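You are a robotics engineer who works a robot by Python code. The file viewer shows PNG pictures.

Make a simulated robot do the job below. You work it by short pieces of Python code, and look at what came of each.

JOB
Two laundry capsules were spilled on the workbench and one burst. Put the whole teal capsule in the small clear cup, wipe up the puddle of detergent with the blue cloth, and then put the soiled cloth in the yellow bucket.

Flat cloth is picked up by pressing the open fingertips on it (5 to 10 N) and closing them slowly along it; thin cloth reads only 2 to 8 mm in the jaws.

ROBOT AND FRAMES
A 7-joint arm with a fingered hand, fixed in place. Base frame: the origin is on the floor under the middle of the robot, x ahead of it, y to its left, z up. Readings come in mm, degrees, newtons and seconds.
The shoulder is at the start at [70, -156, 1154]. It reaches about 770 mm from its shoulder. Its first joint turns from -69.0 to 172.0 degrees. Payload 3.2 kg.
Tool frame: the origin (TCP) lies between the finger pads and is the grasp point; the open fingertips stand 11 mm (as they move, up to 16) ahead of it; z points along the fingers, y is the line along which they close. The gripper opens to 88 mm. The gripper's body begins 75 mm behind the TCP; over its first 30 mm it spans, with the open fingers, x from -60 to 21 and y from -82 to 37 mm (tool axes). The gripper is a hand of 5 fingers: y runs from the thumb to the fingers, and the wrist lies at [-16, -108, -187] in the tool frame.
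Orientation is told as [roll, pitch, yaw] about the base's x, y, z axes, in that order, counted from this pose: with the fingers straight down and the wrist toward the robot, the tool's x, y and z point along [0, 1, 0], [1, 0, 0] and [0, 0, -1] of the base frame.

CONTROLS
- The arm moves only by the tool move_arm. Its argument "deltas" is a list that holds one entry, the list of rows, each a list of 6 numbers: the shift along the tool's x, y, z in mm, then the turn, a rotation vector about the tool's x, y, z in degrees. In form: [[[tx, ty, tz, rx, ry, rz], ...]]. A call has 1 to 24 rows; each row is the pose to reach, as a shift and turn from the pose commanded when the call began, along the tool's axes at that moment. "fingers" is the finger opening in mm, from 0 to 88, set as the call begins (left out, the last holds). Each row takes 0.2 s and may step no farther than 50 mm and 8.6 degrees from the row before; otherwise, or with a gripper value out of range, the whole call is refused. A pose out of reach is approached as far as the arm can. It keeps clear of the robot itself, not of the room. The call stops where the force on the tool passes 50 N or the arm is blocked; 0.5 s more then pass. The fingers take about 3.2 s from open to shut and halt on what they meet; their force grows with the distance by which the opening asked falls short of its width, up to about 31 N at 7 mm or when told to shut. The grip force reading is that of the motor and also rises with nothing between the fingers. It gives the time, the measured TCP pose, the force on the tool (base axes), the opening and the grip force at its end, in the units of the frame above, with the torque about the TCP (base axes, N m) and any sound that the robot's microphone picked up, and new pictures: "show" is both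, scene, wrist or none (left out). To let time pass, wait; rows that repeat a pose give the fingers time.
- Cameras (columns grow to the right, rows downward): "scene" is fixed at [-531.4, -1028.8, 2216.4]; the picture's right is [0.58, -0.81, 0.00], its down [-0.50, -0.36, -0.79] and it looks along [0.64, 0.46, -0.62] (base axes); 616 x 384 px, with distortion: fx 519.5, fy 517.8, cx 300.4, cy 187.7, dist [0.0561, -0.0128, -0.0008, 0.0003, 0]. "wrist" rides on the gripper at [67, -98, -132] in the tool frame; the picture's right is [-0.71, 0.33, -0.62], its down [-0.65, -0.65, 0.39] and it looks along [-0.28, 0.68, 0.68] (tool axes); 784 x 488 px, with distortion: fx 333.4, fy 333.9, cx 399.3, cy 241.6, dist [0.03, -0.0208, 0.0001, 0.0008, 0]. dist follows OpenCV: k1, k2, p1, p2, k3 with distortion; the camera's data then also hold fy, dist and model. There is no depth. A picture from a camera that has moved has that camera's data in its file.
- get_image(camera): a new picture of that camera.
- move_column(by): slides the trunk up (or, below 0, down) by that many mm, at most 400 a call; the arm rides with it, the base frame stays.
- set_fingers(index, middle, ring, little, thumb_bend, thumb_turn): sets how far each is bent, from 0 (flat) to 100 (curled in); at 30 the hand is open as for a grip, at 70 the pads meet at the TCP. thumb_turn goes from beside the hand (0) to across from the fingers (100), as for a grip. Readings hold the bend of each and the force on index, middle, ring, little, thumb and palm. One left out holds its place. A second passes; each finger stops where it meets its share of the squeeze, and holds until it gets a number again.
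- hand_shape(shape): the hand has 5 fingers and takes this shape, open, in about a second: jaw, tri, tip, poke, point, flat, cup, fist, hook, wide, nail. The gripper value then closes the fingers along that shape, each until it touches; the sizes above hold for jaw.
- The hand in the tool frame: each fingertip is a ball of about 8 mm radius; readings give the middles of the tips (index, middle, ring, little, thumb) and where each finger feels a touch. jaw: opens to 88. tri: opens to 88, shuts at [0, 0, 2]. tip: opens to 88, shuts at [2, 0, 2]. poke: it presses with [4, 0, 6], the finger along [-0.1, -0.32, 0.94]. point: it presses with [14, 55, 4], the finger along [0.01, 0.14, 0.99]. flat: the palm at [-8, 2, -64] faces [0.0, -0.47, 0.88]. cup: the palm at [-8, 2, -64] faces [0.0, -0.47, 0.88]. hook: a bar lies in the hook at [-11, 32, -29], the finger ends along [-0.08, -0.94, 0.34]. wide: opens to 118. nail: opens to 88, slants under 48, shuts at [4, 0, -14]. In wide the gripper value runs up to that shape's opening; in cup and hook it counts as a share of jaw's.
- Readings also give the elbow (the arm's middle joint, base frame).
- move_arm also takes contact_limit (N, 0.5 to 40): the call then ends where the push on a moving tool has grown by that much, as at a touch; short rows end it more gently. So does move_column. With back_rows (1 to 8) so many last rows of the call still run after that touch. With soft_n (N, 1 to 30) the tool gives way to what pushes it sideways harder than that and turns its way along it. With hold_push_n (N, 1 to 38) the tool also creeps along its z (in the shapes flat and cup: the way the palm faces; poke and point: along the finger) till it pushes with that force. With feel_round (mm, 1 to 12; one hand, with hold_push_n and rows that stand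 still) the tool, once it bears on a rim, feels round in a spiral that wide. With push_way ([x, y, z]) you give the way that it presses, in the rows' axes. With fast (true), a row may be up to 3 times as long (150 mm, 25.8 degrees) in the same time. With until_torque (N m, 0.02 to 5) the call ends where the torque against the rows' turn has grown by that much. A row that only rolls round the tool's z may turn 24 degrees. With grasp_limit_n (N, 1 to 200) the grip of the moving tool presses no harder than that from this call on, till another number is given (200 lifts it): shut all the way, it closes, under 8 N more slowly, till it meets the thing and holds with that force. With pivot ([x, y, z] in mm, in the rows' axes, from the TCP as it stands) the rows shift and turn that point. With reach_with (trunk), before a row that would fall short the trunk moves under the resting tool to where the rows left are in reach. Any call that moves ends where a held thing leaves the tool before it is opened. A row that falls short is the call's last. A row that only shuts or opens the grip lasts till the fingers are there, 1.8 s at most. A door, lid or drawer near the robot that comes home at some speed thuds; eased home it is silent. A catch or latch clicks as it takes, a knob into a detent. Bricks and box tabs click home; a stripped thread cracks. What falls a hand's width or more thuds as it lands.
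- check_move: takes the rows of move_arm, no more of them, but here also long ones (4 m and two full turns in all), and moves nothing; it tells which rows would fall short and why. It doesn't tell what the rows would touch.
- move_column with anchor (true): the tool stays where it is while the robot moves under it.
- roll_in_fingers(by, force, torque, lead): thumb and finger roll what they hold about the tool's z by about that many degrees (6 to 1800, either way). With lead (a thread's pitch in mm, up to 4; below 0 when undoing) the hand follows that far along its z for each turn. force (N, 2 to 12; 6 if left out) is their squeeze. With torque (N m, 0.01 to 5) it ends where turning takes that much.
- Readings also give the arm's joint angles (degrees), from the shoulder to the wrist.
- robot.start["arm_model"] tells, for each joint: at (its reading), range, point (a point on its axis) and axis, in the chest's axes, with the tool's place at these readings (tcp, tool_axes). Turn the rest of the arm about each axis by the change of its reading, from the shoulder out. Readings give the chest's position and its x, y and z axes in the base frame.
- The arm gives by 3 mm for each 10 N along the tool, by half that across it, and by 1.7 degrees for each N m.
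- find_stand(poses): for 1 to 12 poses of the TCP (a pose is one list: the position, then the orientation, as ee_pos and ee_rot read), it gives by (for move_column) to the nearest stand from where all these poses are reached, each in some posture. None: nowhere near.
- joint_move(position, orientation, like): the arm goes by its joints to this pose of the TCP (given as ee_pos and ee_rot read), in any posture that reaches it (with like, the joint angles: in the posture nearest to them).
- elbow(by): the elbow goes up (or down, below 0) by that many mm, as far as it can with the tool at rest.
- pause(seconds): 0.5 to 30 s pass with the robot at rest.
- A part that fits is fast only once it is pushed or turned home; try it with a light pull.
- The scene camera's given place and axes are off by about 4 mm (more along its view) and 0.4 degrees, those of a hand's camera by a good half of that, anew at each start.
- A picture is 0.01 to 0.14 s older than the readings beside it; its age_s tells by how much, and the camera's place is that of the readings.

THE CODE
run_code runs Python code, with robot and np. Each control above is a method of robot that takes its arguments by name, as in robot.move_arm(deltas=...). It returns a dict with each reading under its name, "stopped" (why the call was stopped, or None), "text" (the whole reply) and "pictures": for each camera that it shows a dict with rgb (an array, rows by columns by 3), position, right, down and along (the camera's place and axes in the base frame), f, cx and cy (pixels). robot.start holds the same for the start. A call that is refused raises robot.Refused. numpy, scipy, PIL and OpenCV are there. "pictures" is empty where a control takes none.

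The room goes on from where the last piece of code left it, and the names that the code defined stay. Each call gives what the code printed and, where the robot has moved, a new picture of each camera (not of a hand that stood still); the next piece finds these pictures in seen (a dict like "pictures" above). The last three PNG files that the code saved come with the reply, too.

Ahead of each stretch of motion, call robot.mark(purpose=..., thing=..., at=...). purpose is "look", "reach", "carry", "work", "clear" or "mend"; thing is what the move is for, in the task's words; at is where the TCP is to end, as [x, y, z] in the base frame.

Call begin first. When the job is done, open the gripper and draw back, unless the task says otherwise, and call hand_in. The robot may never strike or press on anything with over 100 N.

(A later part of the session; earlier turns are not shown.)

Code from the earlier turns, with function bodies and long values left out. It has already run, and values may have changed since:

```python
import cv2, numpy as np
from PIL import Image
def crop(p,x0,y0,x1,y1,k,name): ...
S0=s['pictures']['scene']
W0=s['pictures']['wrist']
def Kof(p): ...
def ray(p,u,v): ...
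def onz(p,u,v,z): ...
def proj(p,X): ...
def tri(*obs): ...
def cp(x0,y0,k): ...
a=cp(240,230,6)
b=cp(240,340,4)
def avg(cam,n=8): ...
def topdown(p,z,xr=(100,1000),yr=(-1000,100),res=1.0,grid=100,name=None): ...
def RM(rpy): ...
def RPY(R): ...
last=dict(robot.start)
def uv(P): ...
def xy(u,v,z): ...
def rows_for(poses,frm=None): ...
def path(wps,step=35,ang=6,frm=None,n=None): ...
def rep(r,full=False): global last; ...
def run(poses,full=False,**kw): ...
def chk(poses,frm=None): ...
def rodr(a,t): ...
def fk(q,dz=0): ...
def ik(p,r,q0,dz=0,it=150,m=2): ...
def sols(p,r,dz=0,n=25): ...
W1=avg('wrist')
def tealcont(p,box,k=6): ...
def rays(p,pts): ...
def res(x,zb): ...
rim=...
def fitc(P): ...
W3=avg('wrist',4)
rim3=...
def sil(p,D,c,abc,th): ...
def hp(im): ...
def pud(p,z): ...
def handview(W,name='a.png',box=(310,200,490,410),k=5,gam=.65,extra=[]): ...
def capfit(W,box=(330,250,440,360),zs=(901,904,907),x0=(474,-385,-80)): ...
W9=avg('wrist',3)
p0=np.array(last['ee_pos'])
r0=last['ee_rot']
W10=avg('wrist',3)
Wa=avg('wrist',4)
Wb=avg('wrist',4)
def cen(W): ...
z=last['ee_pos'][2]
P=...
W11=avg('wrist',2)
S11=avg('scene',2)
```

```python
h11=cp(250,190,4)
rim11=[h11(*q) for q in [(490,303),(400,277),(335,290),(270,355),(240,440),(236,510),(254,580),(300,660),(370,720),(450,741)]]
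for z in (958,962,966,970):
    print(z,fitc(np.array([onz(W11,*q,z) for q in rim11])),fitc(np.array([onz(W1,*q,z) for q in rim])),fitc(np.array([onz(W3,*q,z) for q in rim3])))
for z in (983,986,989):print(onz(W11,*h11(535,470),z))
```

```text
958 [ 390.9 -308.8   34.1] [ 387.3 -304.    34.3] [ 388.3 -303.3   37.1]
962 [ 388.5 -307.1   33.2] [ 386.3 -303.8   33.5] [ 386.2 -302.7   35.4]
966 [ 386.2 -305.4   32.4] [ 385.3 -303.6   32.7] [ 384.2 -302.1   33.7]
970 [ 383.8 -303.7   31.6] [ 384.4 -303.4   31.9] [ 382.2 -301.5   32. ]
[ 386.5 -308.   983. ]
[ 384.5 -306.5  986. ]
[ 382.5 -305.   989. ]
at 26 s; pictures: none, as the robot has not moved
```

```python
r0=last['ee_rot']
P=[([388.2,-307.5,988.5],r0),([388.2,-306.6,986],r0),([388.2,-306.6,985],r0)]
r=run(P)
robot.mark(purpose='clear',thing='whole teal capsule',at=[388,-307,985])
r=rep(robot.move_arm(deltas=[[[0,0,0,0,0,0]]*3],fingers=46),True)
W12=avg('wrist',2);W12=avg('wrist',3);S12=avg('scene',3)
handview(W12,box=(250,190,490,430),k=4)
crop(S12,240,215,340,315,10,'b.png')
```

```text
{'stopped': None, 'time': 26.6, 'ee_pos': [388.6, -306.3, 985.2], 'ee_rot': [0.0, -0.2, -2.3], 'wrist_force': [1.2, -0.2, 0.6], 'opening': 28.4, 'gripper_force': 3.8, 'finger forces': [3.1, 0.6, 0.0, 0.1, 3.8, 0.0], 'joint angles': [131.9, 120.8, 60.6, 135.5, 68.3, 74.8, -159.7], 'elbow': [0.1, -385.7, 1071.6]} []
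time: 28.1
ee_pos: [388.1, -306.1, 985.0]
ee_rot: [0.0, -0.3, -2.3]
wrist_force: [-0.4, -0.2, 0.1]
mean force: [0.1, 0.03, -0.27]
ft_torque: [-0.02, 0.03, -0.02]
opening: 46.6
gripper_force: 0.1
shape: jaw
bend: [51.0, 49.0, 49.0, 51.0, 51.0, 100.0]
finger forces: [0.1, 0.0, 0.1, 0.1, 0.1, 0.0]
fingertips: [[9.6, 30.1, 2.7], [-9.8, 30.7, 3.4], [-27.5, 29.4, 1.7], [-44.2, 30.1, -13.5], [-0.1, -31.6, 2.4]]
joint angles: [131.9, 121.0, 60.7, 135.6, 68.3, 74.8, -159.8]
elbow: [-1.7, -381.7, 1074.0]
joints allow a turn about the tool's z of: [340.0, -10.0]
trunk travel left (down, up): [-780.0, 60.0]
chest position: [-0.2, -1.4, 1154.9]
chest axes: [[1.0, 0.0, 0.0001], [0.0, 1.0, 0.0018], [-0.0001, -0.0018, 1.0]]
at 28 s; pictures: scene, wrist, a.png, b.png
```

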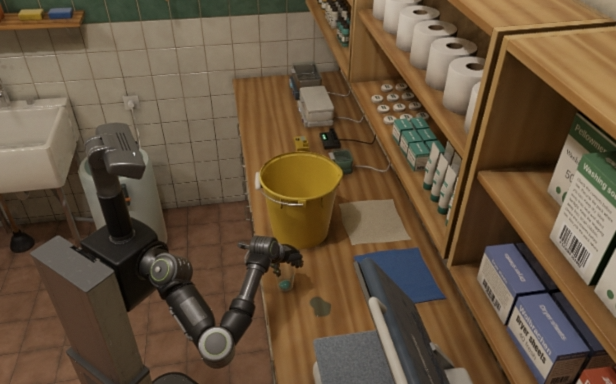

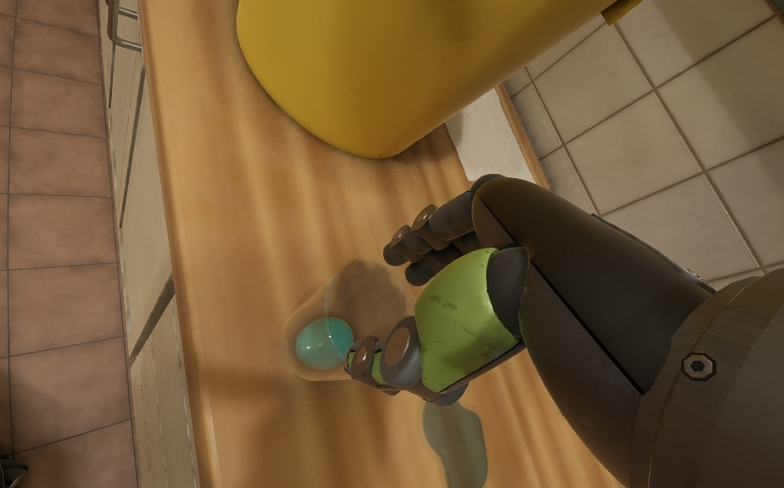

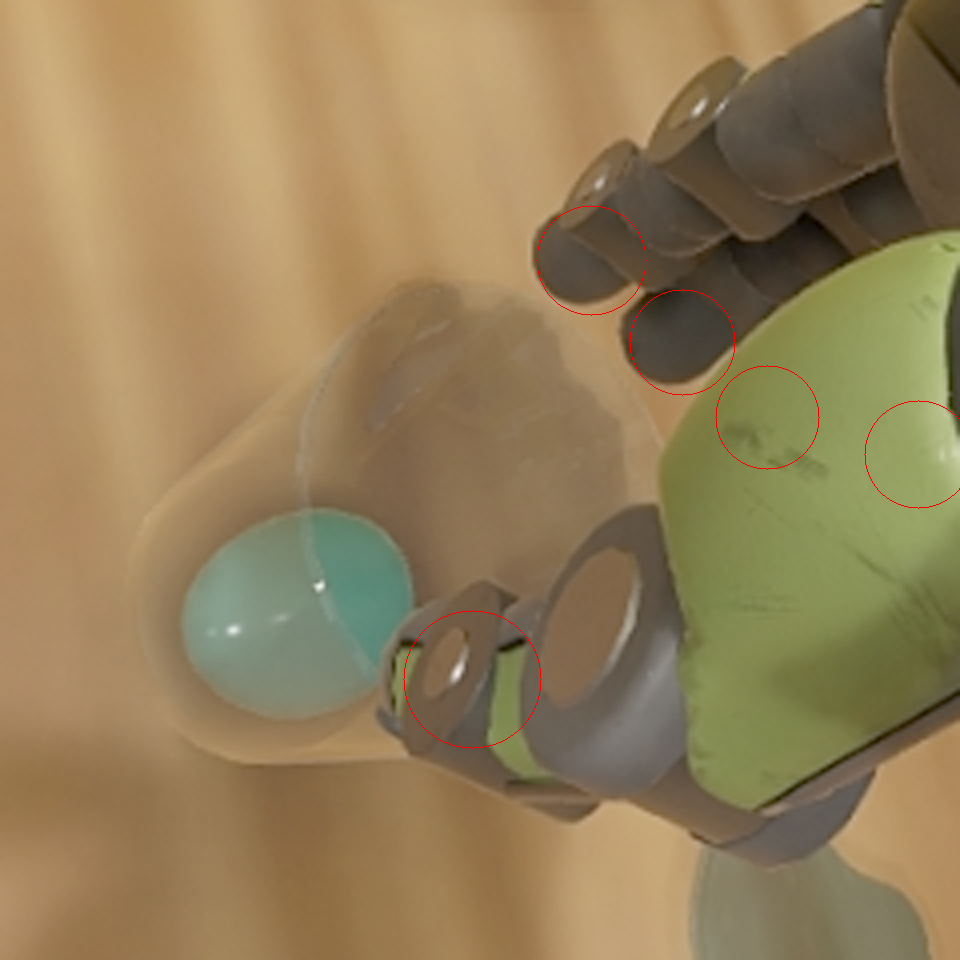

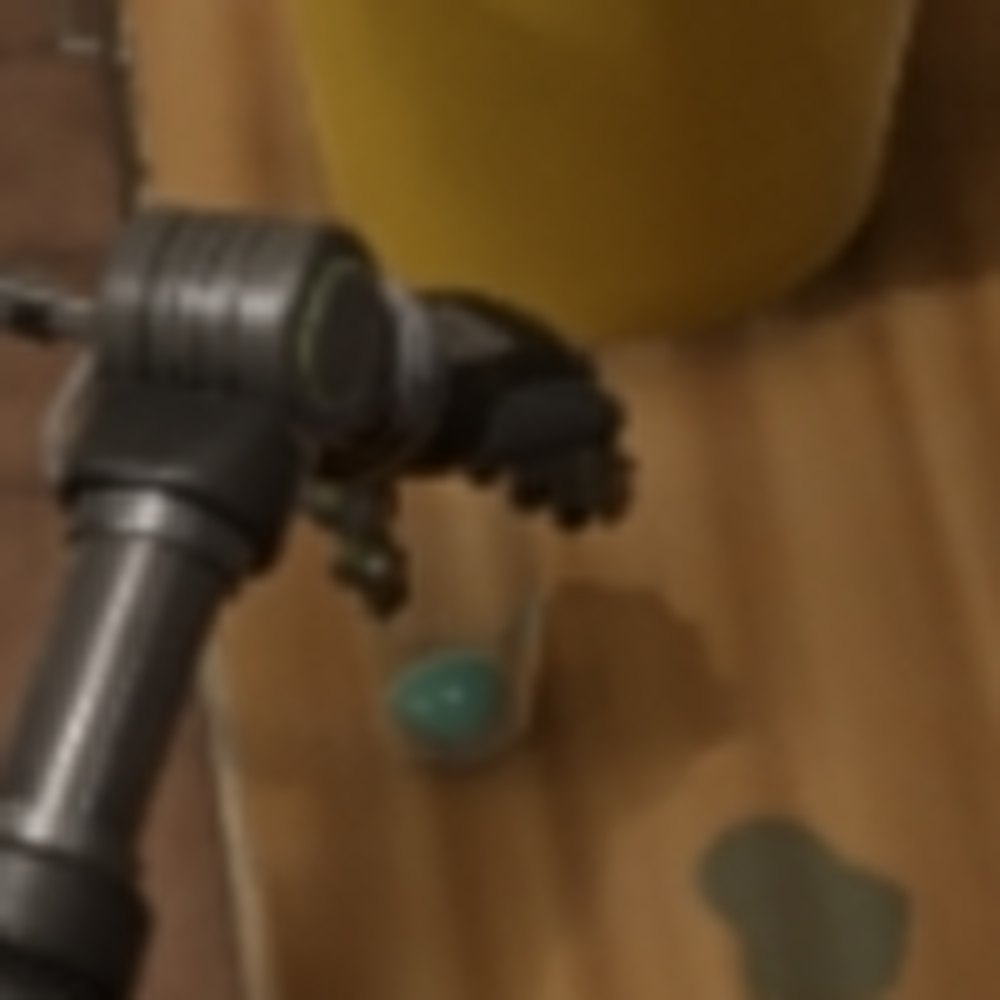

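```python
for nm,X in [('FR',onz(W1,518,450,899)),('FR',onz(W0,*b(760,476),899)),('BR',onz(W0,*b(1012,297),899)),('FL',onz(S0,*a(687,158),894)),('BL',onz(S0,*a(1068,106),894)),('BR',onz(S0,*a(1238,408),894))]: print(nm,uv(X))
for v in (20,45):
  for yaw in (-38,-45):
    for u in (804,808,812,816):
        P=path([(xy(540,50,1012),[0,0,-9]),(xy(720,v,990),[0,0,-36]),(xy(u-4,v,945),[0,0,yaw])],step=35)+[(xy(u,v,925),[0,0,yaw]),(xy(u,v,910),[0,0,yaw])]
        print(v,yaw,u,robot.check_move(deltas=[rows_for(P)])['text'].split('\n')[0][:200],ik(xy(u,v,914),[0,0,yaw],[93,55,61,36,92,44,-146])[0][3].round())
```

```text
FR [762.  -95.9 899. ]
FR [760.  -91.2 899. ]
BR [1003.4  -84.4  899. ]
FL [755.3 148.3 894. ]
BL [990.8 153.3 894. ]
BR [1001.4  -82.6  894. ]
20 -38 804 every row is in reach 33.0
20 -38 808 every row is in reach 28.0
20 -38 812 every row is in reach 21.0
20 -38 816 would fall short: row 14 (row 14: joint 7 at its end (1 is at the shoulder); short by 15.0 mm and 0.0 degrees; the last pose is in reach with the trunk moved by -50.0 mm; with reach_with the robot loo 19.0
20 -45 804 every row is in reach 35.0
20 -45 808 every row is in reach 30.0
20 -45 812 every row is in reach 24.0
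20 -45 816 would fall short: row 14 (row 14: the arm is stretched; short by 7.0 mm and 0.0 degrees; the last pose is in reach with the trunk moved by -50.0 mm; with reach_with the robot looks for a place from wh 12.0
45 -38 804 every row is in reach 30.0
45 -38 808 every row is in reach 24.0
45 -38 812 every row is in reach 14.0
45 -38 816 would fall short: row 13, 14 (row 13: joint 7 at its end (1 is at the shoulder); short by 16.0 mm and 0.0 degrees; no clear posture reaches the last pose from here; it does with the tool turned by [-1 14.0
45 -45 804 every row is in reach 31.0
45 -45 808 every row is in reach 25.0
45 -45 812 every row is in reach 12.0
45 -45 816 would fall short: row 13, 14 (row 13: the arm is stretched; short by 13.0 mm and 0.0 degrees; no clear posture reaches the last pose from here; it does with the tool turned by [0.0, -30.0, 0.0] degree 12.0
at 28 s; pictures: scene, wrist
```

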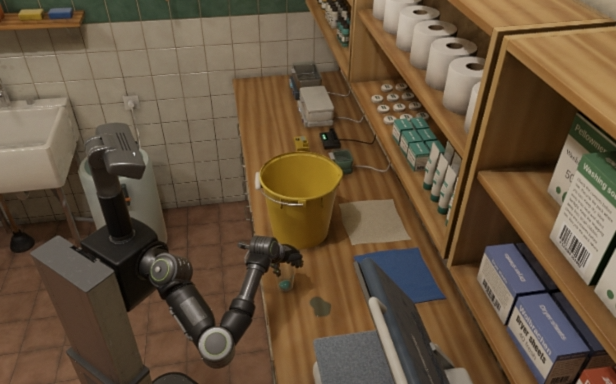

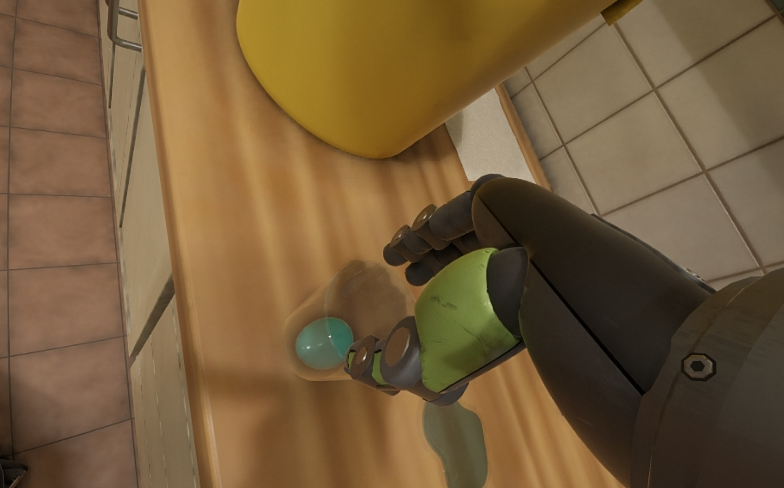

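```python
robot.mark(purpose='reach',thing='blue cloth',at=[float(x) for x in xy(808,35,915).round()])
P=path([(xy(500,56,1003),[0,0,-4]),(xy(560,45,1015),[0,0,-14]),(xy(720,35,990),[0,0,-38]),(xy(798,35,950),[0,0,-45])],step=35)
chk(P)
r=run(P,True,fingers=66,grasp_limit_n=200)
W13=avg('wrist',2);W13=avg('wrist',4);S13=avg('scene',4)
def topuv(p,z,ur=(420,1060),vr=(-260,260),res=.6,grid=50,name=None,gam=1):
    q=dict(p);T=np.array([[1,-1,0],[1,1,0],[0,0,2**.5]])/2**.5
    for k in('position','right','down','along'): q[k]=T@np.array(p[k])
    im=topdown(q,z,ur,vr,res,grid)
    im=(255*(im/255.)**gam).astype(np.uint8)
    if name: Image.fromarray(im).save(name)
    return im
topuv(W13,899,name='a.png');topuv(S13,890,name='b.png');print(uv(last['ee_pos']))
```

```text
every row is in reach
fingertips at the last pose, as now bent (base frame): [[618.0, -555.0, 945.0], [605.0, -569.0, 944.0], [591.0, -581.0, 948.0], [580.0, -592.0, 962.0], [567.0, -517.0, 947.0]]
time: 32.2
ee_pos: [589.9, -540.0, 948.4]
ee_rot: [0.0, 0.3, -44.8]
wrist_force: [-0.1, 0.3, -0.2]
ft_torque: [0.04, 0.03, -0.01]
opening: 65.2
gripper_force: 0.0
shape: jaw
bend: [40.0, 40.0, 40.0, 40.0, 41.0, 99.0]
finger forces: [0.1, 0.1, 0.0, 0.0, 0.1, 0.0]
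fingertips: [[8.7, 40.3, 0.8], [-10.3, 41.5, 4.1], [-27.9, 40.2, 0.7], [-43.9, 40.1, -16.7], [0.0, -42.7, 2.9]]
joint angles: [104.7, 55.8, 52.4, 41.0, 94.7, 47.9, -145.7]
elbow: [228.0, -349.8, 1177.1]
joints allow a turn about the tool's z of: [30.0, -10.0]
trunk travel left (down, up): [-780.0, 60.0]
chest position: [1.4, -1.9, 1154.0]
chest axes: [[1.0, 0.0, -0.0009], [0.0, 1.0, 0.0021], [0.0009, -0.0021, 1.0]]
[799.   35.3 948.4]
at 32 s; pictures: scene, wrist, a.png, b.png
```

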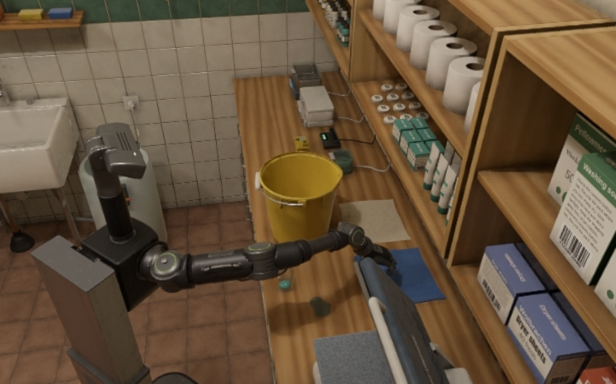

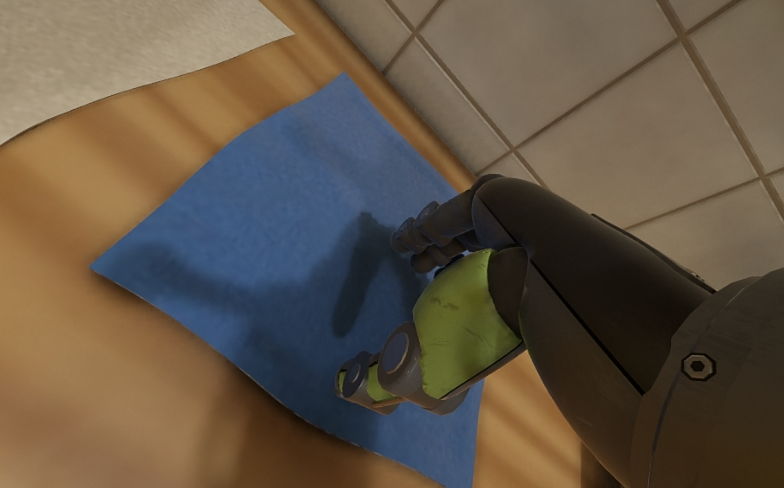

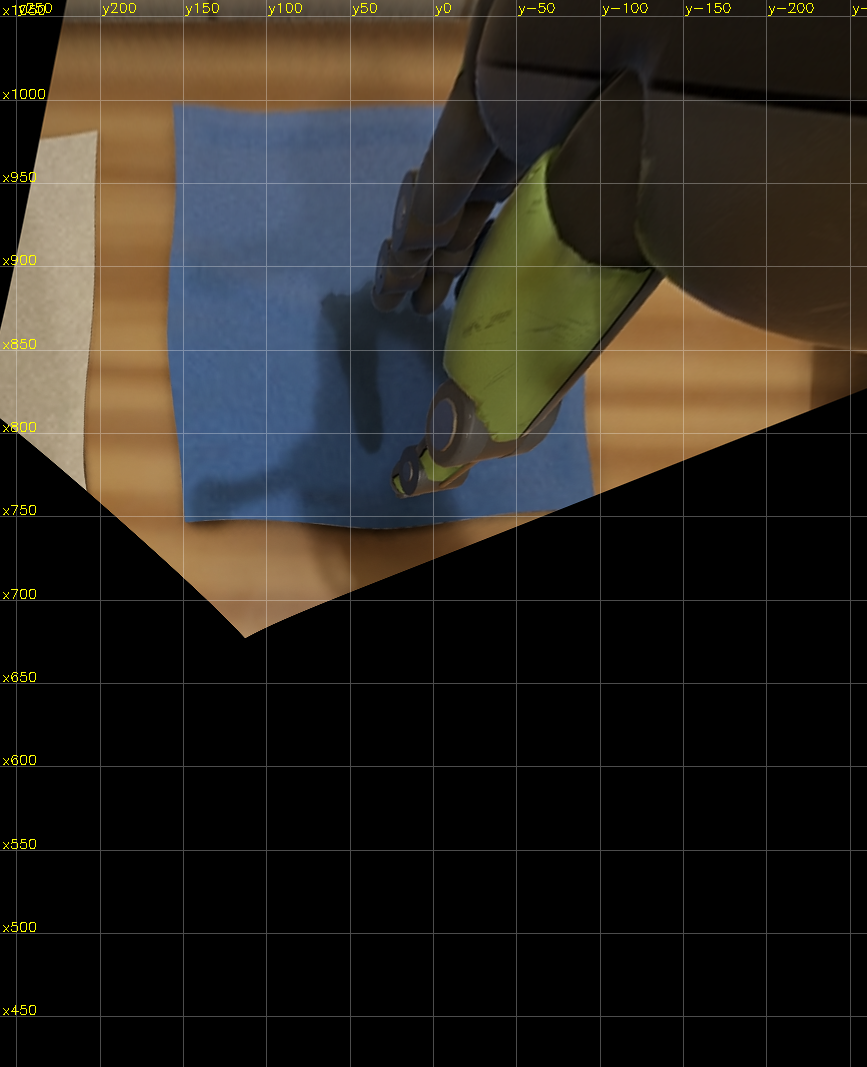

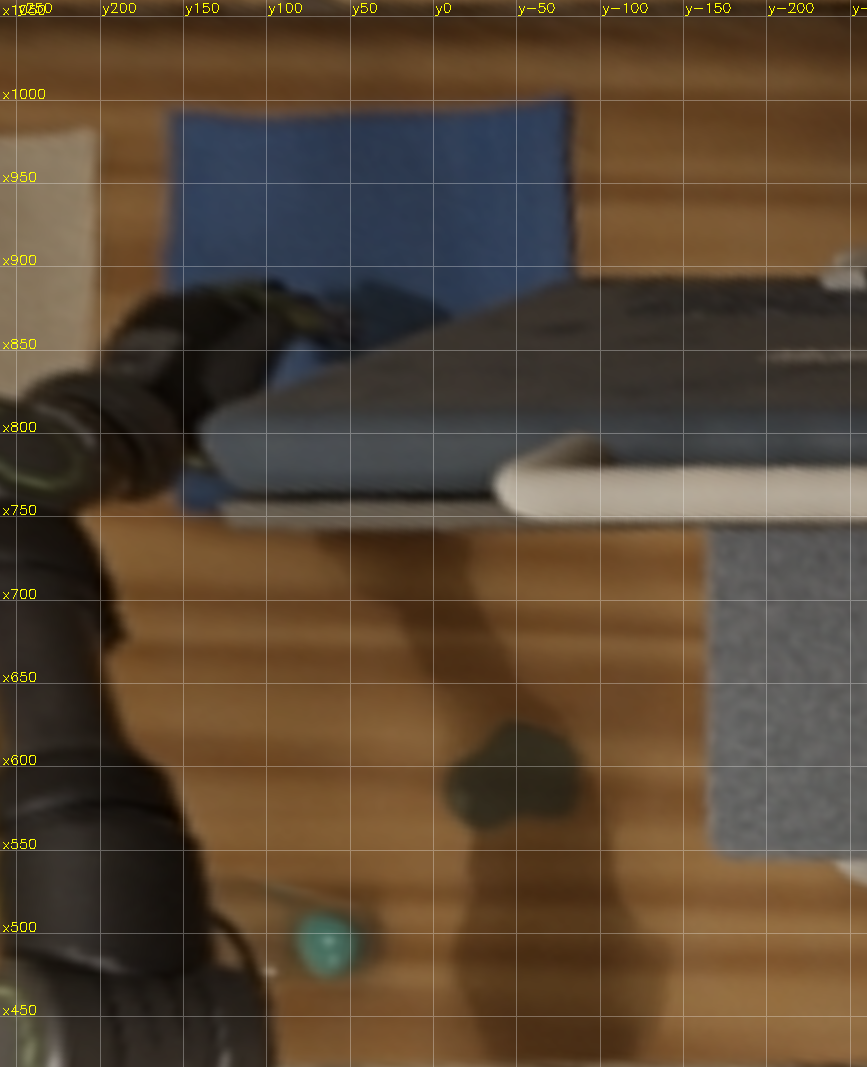

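```python
P=[(xy(u,35,z),[0,0,-45]) for u,z in [(801,944),(803,939),(805,934),(805.5,929),(805.5,925),(805.5,922),(805.5,919),(805.5,917),(805.5,915),(805.5,913),(805.5,911),(805.5,909)]]
chk(P)
r=run(P,True,fingers=78,contact_limit=5)
print(uv(last['ee_pos']))
```

```text
every row is in reach
fingertips at the last pose, as now bent (base frame): [[629.0, -567.0, 908.0], [616.0, -581.0, 905.0], [603.0, -593.0, 908.0], [591.0, -605.0, 925.0], [565.0, -515.0, 906.0]]
time: 35.4
ee_pos: [595.7, -544.8, 915.3]
ee_rot: [-0.1, -0.3, -45.2]
wrist_force: [-0.6, -0.1, 1.0]
ft_torque: [-0.02, 0.0, 0.01]
opening: 77.9
gripper_force: 0.1
shape: jaw
bend: [35.0, 35.0, 34.0, 36.0, 34.0, 98.0]
finger forces: [0.0, 0.0, 0.0, 0.0, 0.1, 0.0]
fingertips: [[9.6, 45.4, 0.2], [-10.3, 47.1, 4.2], [-28.2, 46.9, 1.4], [-45.1, 42.6, -18.6], [0.6, -47.6, 1.5]]
joint angles: [96.0, 51.6, 54.4, 32.8, 99.1, 43.6, -148.0]
elbow: [241.1, -335.2, 1156.0]
joints allow a turn about the tool's z of: [20.0, -10.0]
trunk travel left (down, up): [-780.0, 60.0]
chest position: [0.9, -1.6, 1153.9]
chest axes: [[1.0, 0.0, -0.0004], [0.0, 1.0, 0.0018], [0.0004, -0.0018, 1.0]]
stopped in row 12: the force on the tool changed by as much as was asked; the commanded pose now lies on the row's line, as far along as the tool got
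[806.5  36.  915.3]
at 35 s; pictures: scene, wrist
```

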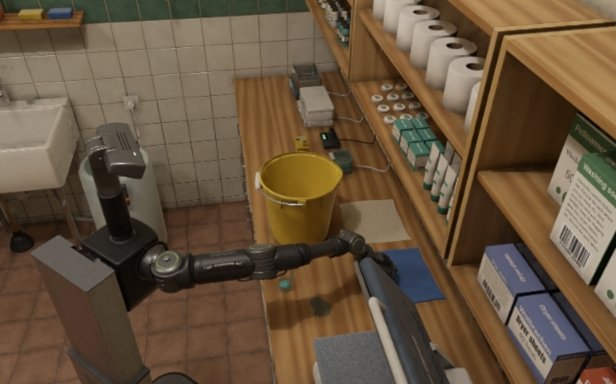

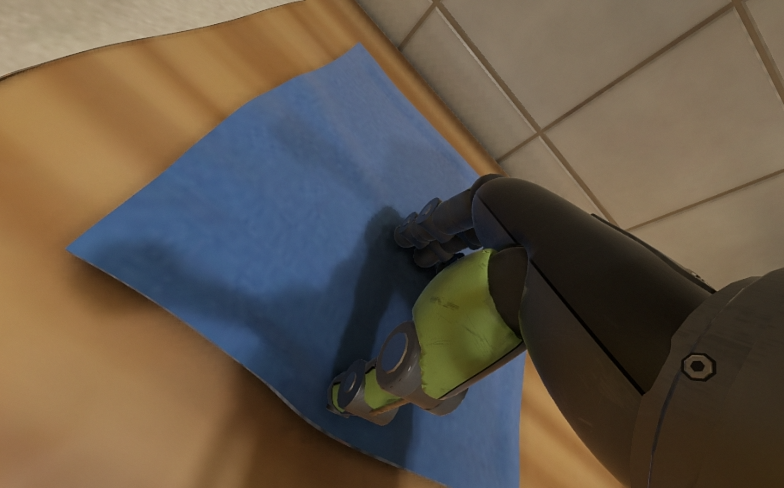

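```python
r=rep(robot.move_arm(deltas=[[[0,0,0,0,0,0]]*6],hold_push_n=7),True)
```

```text
time: 36.9
ee_pos: [595.0, -544.9, 913.1]
ee_rot: [0.0, -0.1, -45.4]
wrist_force: [0.0, -1.1, 6.6]
mean force: [0.13, -0.84, 5.4]
ft_torque: [0.13, 0.13, 0.0]
opening: 76.4
gripper_force: 0.0
shape: jaw
bend: [35.0, 35.0, 34.0, 36.0, 34.0, 98.0]
finger forces: [0.0, 0.0, 0.1, 0.0, 0.1, 0.0]
fingertips: [[9.6, 45.4, 0.2], [-8.8, 46.7, 1.5], [-28.2, 46.9, 1.4], [-45.1, 42.6, -18.6], [0.6, -47.6, 1.5]]
joint angles: [95.5, 51.4, 54.7, 32.1, 99.6, 43.5, -148.4]
elbow: [243.6, -336.5, 1154.4]
joints allow a turn about the tool's z of: [20.0, -10.0]
trunk travel left (down, up): [-780.0, 60.0]
chest position: [0.4, -2.5, 1154.3]
chest axes: [[1.0, 0.0, 0.0], [0.0, 1.0, 0.0014], [0.0, -0.0014, 1.0]]
at 37 s; pictures: scene, wrist
```

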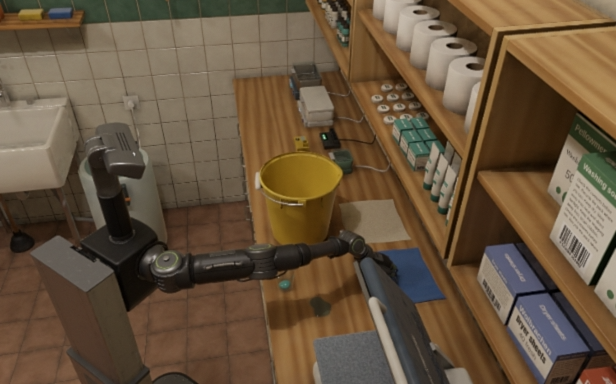

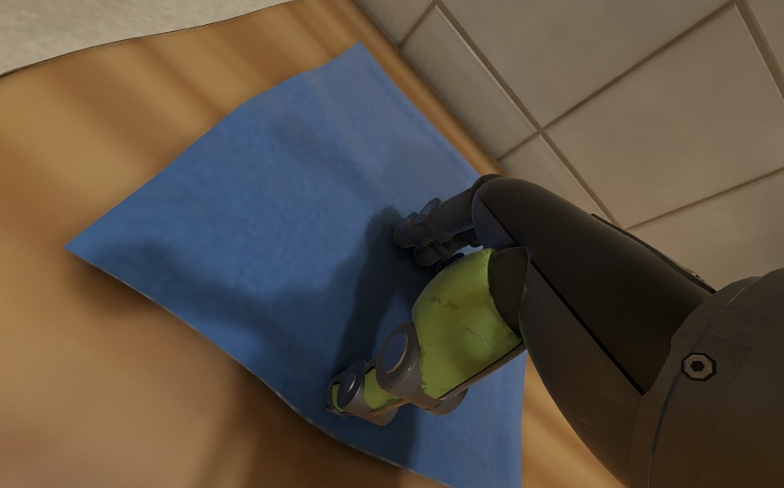

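```python
r=rep(robot.move_arm(deltas=[[[0,0,0,0,0,0]]*14],fingers=0,hold_push_n=9),True)
W14=avg('wrist',2);handview(W14,box=(250,170,520,430),k=4)
```

```text
time: 43.7
ee_pos: [595.6, -542.6, 915.9]
ee_rot: [0.0, -0.6, -45.4]
wrist_force: [1.1, 1.6, 9.2]
mean force: [-0.16, 1.16, 9.66]
ft_torque: [-0.11, 0.01, -0.03]
opening: 0.0
gripper_force: 31.2
shape: jaw
bend: [65.0, 62.0, 70.0, 70.0, 70.0, 100.0]
finger forces: [0.1, 0.0, 0.0, 0.0, 0.1, 0.0]
fingertips: [[8.4, 12.0, 2.2], [-9.7, 9.1, 7.5], [-27.9, 6.4, 1.7], [-45.0, 9.3, -12.1], [-0.7, -5.2, 1.1]]
joint angles: [96.4, 51.9, 54.3, 33.4, 98.6, 43.5, -147.4]
elbow: [240.9, -335.6, 1159.2]
joints allow a turn about the tool's z of: [20.0, -10.0]
trunk travel left (down, up): [-780.0, 60.0]
chest position: [-1.3, -0.2, 1154.5]
chest axes: [[1.0, 0.0, 0.0005], [0.0, 1.0, 0.0005], [-0.0005, -0.0005, 1.0]]
at 44 s; pictures: scene, wrist, a.png
```

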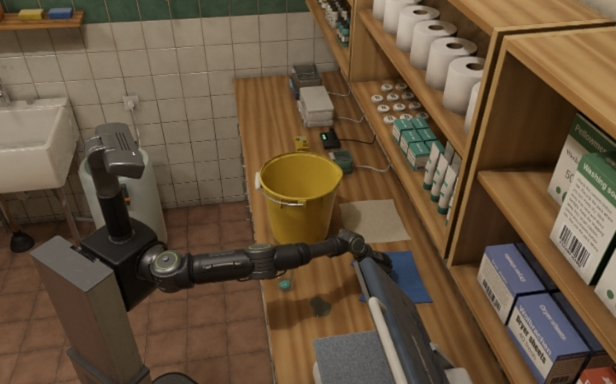

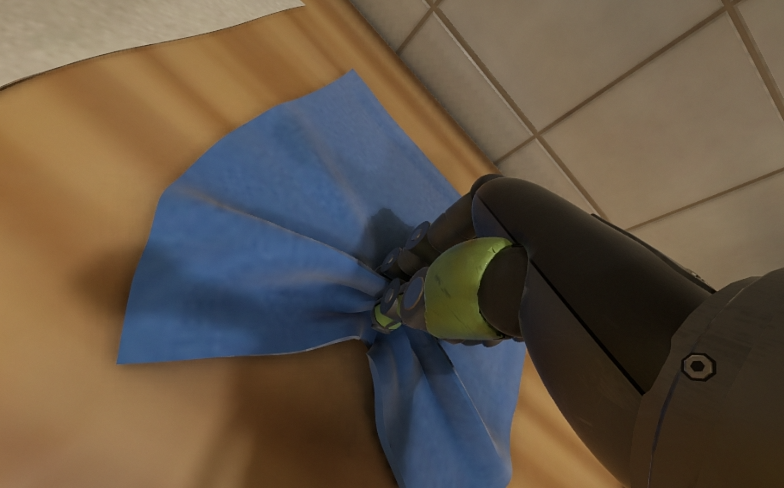

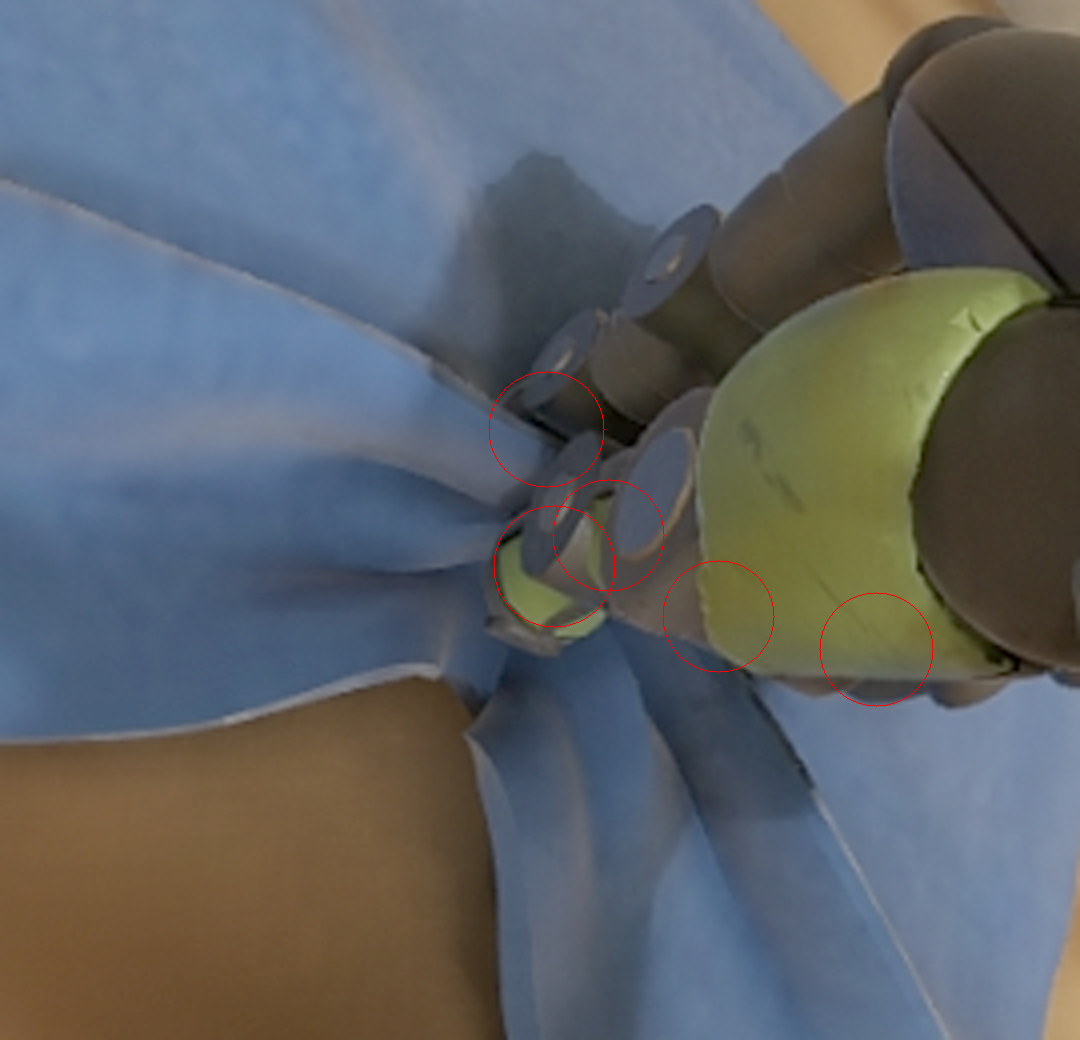

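```python
robot.mark(purpose='carry',thing='blue cloth',at=[float(x) for x in xy(660,-45,925).round()])
P=path([(xy(800,33,935),[0,0,-45]),(xy(775,18,958),[0,0,-45]),(xy(720,-25,960),[0,0,-45]),(xy(672,-45,940),[0,0,-45])],step=20)
print(len(P));chk(P)
r=run(P,True)
W15=avg('wrist',2);W15=avg('wrist',3);S15=avg('scene',3)
topuv(W15,897,name='a.png');topuv(S15,890,name='b.png');print(uv(last['ee_pos']))
```

```text
12
every row is in reach
fingertips at the last pose, as now bent (base frame): [[457.0, -513.0, 935.0], [443.0, -524.0, 930.0], [428.0, -535.0, 936.0], [417.0, -548.0, 949.0], [438.0, -506.0, 936.0]]
time: 47.2
ee_pos: [442.5, -510.6, 938.0]
ee_rot: [0.0, 0.3, -44.7]
wrist_force: [0.4, 0.7, -0.2]
ft_torque: [0.0, 0.04, -0.02]
opening: 0.0
gripper_force: 31.0
shape: jaw
bend: [65.0, 61.0, 70.0, 70.0, 70.0, 100.0]
finger forces: [0.0, 0.1, 0.1, 0.0, 0.0, 0.0]
fingertips: [[7.3, 12.4, 1.2], [-9.3, 9.8, 7.0], [-27.9, 6.4, 1.7], [-45.0, 9.3, -12.1], [-0.7, -5.2, 0.8]]
joint angles: [130.8, 103.2, 51.1, 97.6, 55.4, 65.6, -132.8]
elbow: [54.4, -403.3, 1119.9]
joints allow a turn about the tool's z of: [110.0, -20.0]
trunk travel left (down, up): [-780.0, 60.0]
chest position: [0.9, -2.5, 1153.8]
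chest axes: [[1.0, 0.0, -0.0002], [0.0, 1.0, 0.0022], [0.0002, -0.0022, 1.0]]
[673.9 -48.2 938. ]
at 47 s; pictures: scene, wrist, a.png, b.png
```

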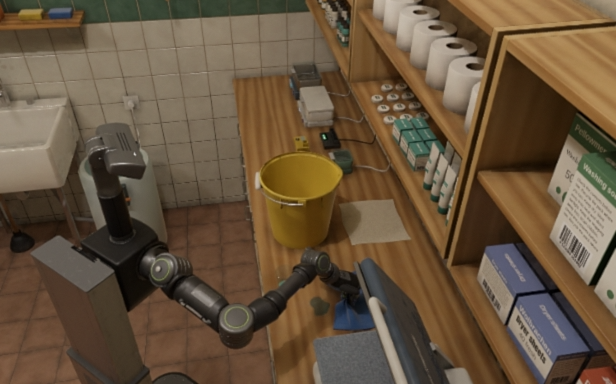

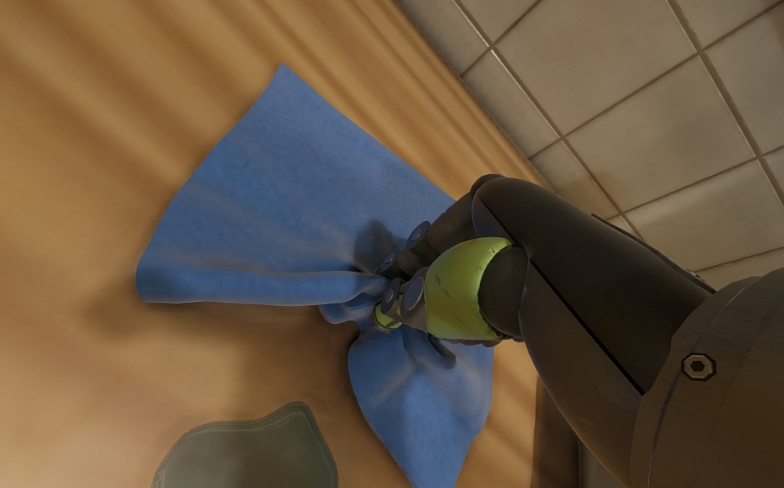

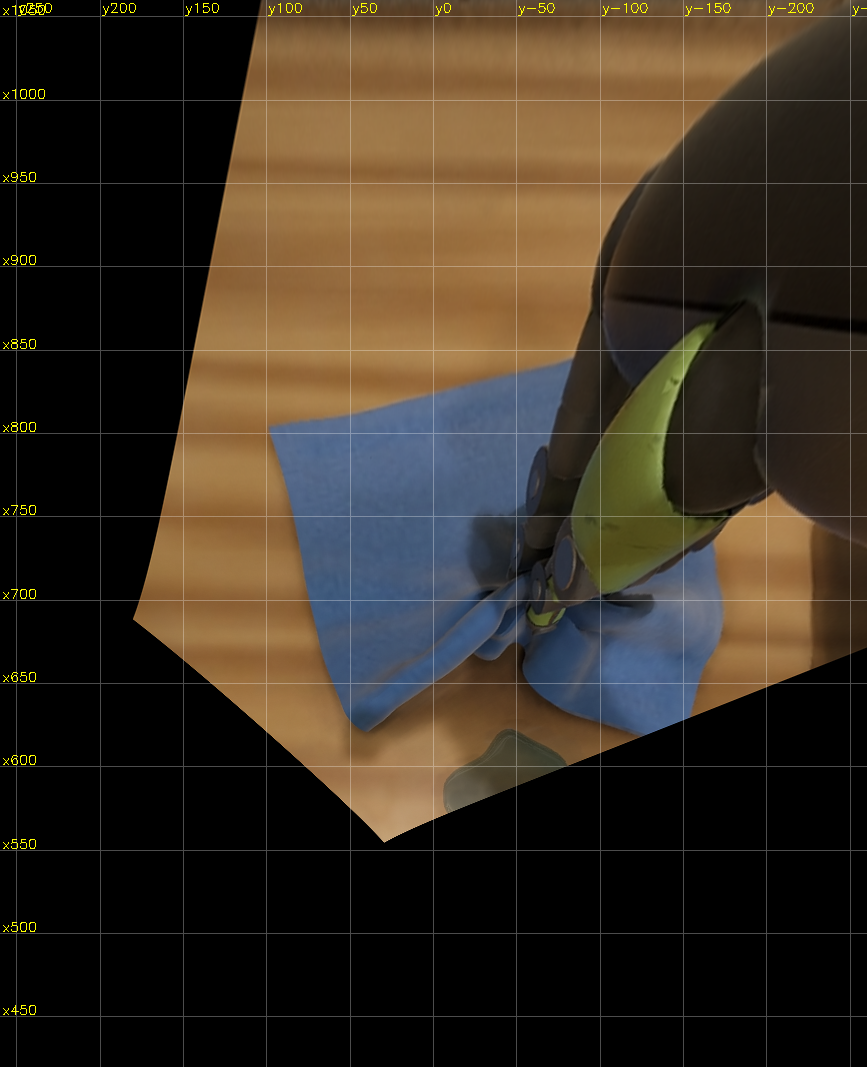

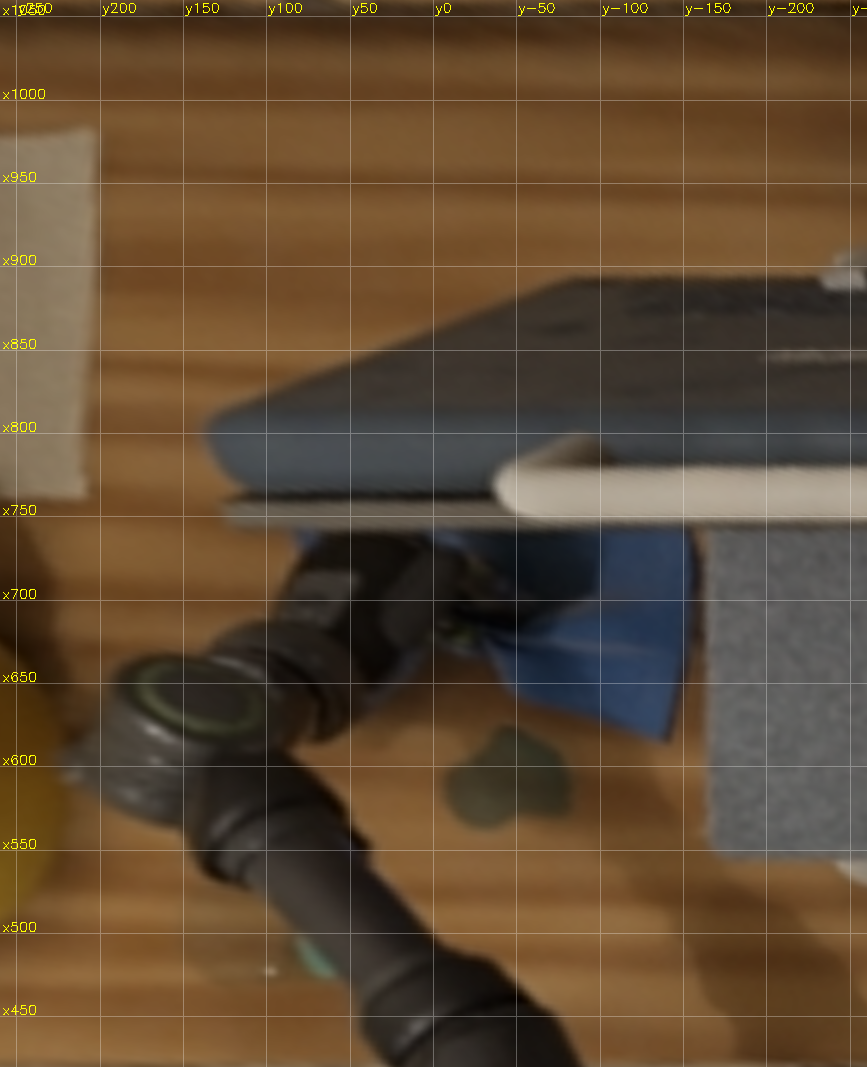

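```python
robot.mark(purpose='work',thing='puddle of detergent',at=[float(x) for x in xy(570,-50,916).round()])
P=[(xy(671,-48,933),[0,0,-48]),(xy(667,-49,926),[0,0,-53]),(xy(662,-50,920),[0,0,-58])]
r=run(P)
P=[(xy(u,-50,last['ee_pos'][2]),[0,0,y]) for u,y in [(660,-60),(657,-63),(653,-66),(648,-69),(642,-72),(635,-75),(628,-77),(620,-79),(612,-80),(605,-80)]]
chk(P)
r=run(P,True,hold_push_n=7)
W16=avg('wrist',2);W16=avg('wrist',3);S16=avg('scene',3)
topuv(W16,897,ur=(430,860),res=.5,name='a.png');topuv(S16,890,ur=(430,860),res=.5,name='b.png');print(uv(last['ee_pos']))
```

```text
{'stopped': None, 'time': 48.3, 'ee_pos': [431.7, -503.3, 922.4], 'ee_rot': [-0.1, -0.1, -58.0], 'wrist_force': [1.8, -0.7, 2.6], 'opening': 0.0, 'gripper_force': 30.9, 'finger forces': [0.0, 0.0, 0.0, 0.0, 0.0, 0.0], 'joint angles': [129.2, 101.6, 48.1, 101.2, 48.5, 71.4, -113.3], 'elbow': [57.9, -401.6, 1123.3]} []
every row is in reach
fingertips at the last pose, as now bent (base frame): [[403.0, -473.0, 917.0], [386.0, -475.0, 912.0], [367.0, -474.0, 918.0], [351.0, -479.0, 931.0], [390.0, -459.0, 918.0]]
time: 51.1
ee_pos: [394.2, -463.3, 919.7]
ee_rot: [-0.1, -0.2, -80.0]
wrist_force: [1.6, -2.6, 6.9]
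ft_torque: [-0.13, -0.03, 0.03]
opening: 0.0
gripper_force: 30.3
shape: jaw
bend: [66.0, 59.0, 70.0, 70.0, 70.0, 100.0]
finger forces: [0.1, 0.0, 0.1, 0.1, 0.0, 0.0]
fingertips: [[8.1, 12.3, 2.7], [-9.0, 12.2, 7.8], [-27.1, 6.6, 1.0], [-45.0, 9.3, -12.1], [-5.0, -3.1, -0.1]]
joint angles: [128.5, 101.2, 46.8, 112.2, 44.4, 90.7, -85.7]
elbow: [62.1, -404.4, 1120.9]
joints allow a turn about the tool's z of: [130.0, -60.0]
trunk travel left (down, up): [-780.0, 60.0]
chest position: [-0.1, -0.7, 1153.8]
chest axes: [[1.0, 0.0, 0.0004], [0.0, 1.0, 0.0014], [-0.0004, -0.0014, 1.0]]
[606.3 -48.9 919.7]
at 52 s; pictures: scene, wrist, a.png, b.png
```

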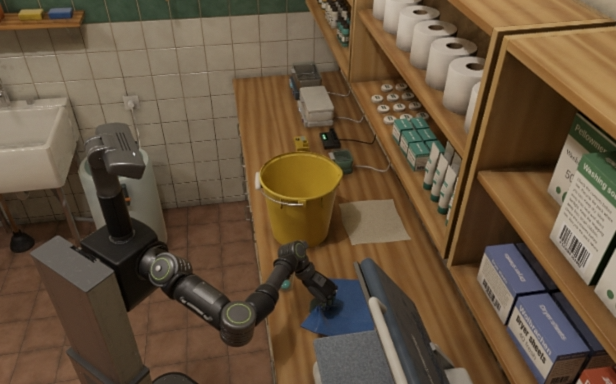

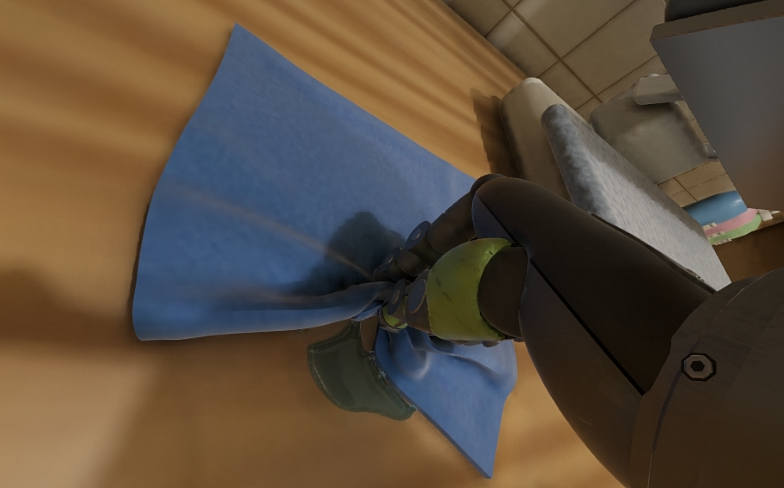

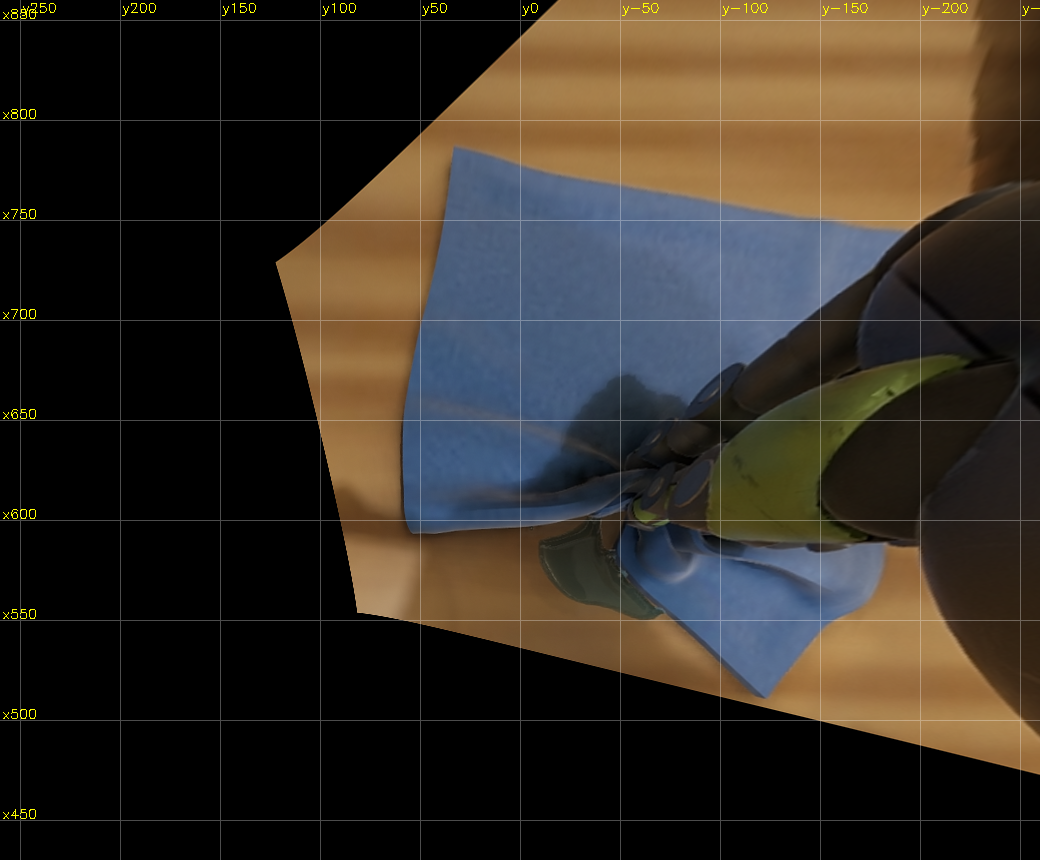

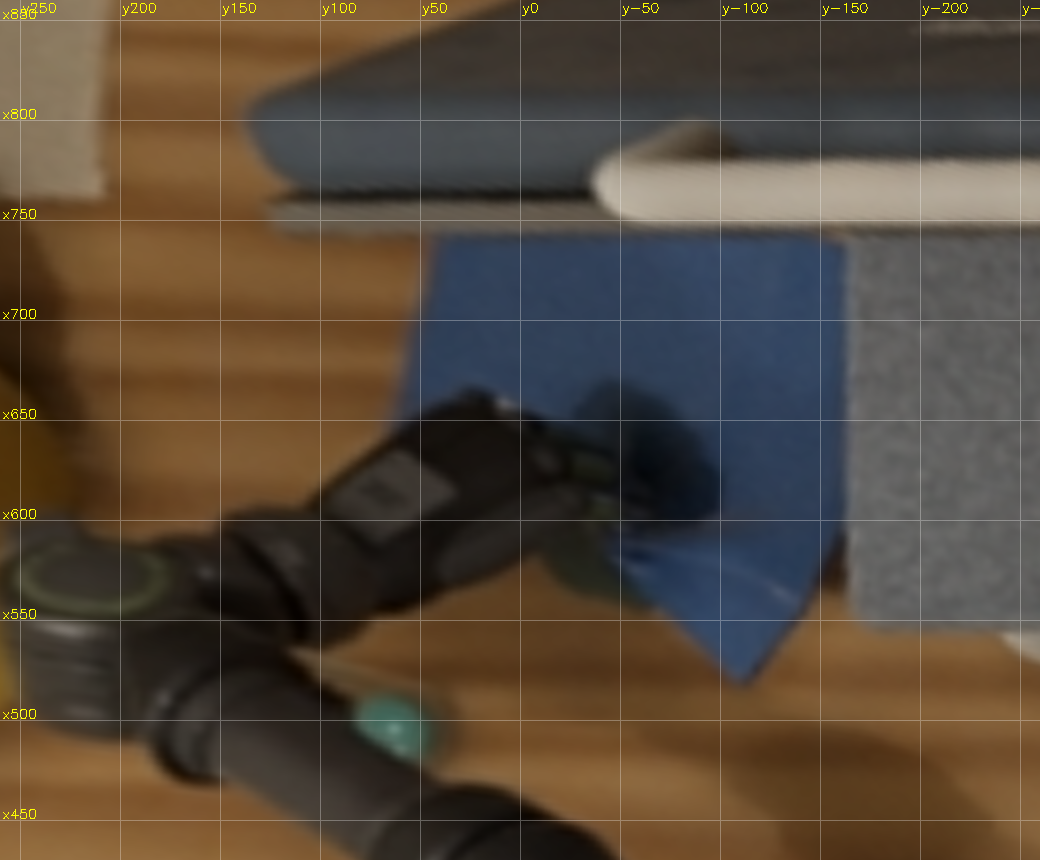

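```python
r=rep(robot.pause(seconds=3))
W17=avg('wrist',3)
def cr(W,box,k=4,gam=.7):
    x0,y0,x1,y1=box;im=cv2.resize(W['rgb'][y0:y1,x0:x1],None,fx=k,fy=k,interpolation=cv2.INTER_CUBIC);return (255*(im/255.)**gam).astype(np.uint8)
Image.fromarray(cr(W16,(260,240,540,488))).save('a.png');Image.fromarray(cr(W17,(260,240,540,488))).save('b.png')
```

```text
{'stopped': None, 'time': 54.9, 'ee_pos': [394.3, -463.4, 919.7], 'ee_rot': [-0.2, -0.2, -80.0], 'wrist_force': [2.4, -1.2, 7.0], 'opening': 0.0, 'gripper_force': 31.1, 'finger forces': [0.1, 0.1, 0.1, 0.0, 0.1, 0.0], 'joint angles': [128.5, 101.2, 46.8, 112.2, 44.5, 90.8, -85.7], 'elbow': [62.1, -404.4, 1120.9]} []
at 55 s; pictures: scene, wrist, a.png, b.png
```

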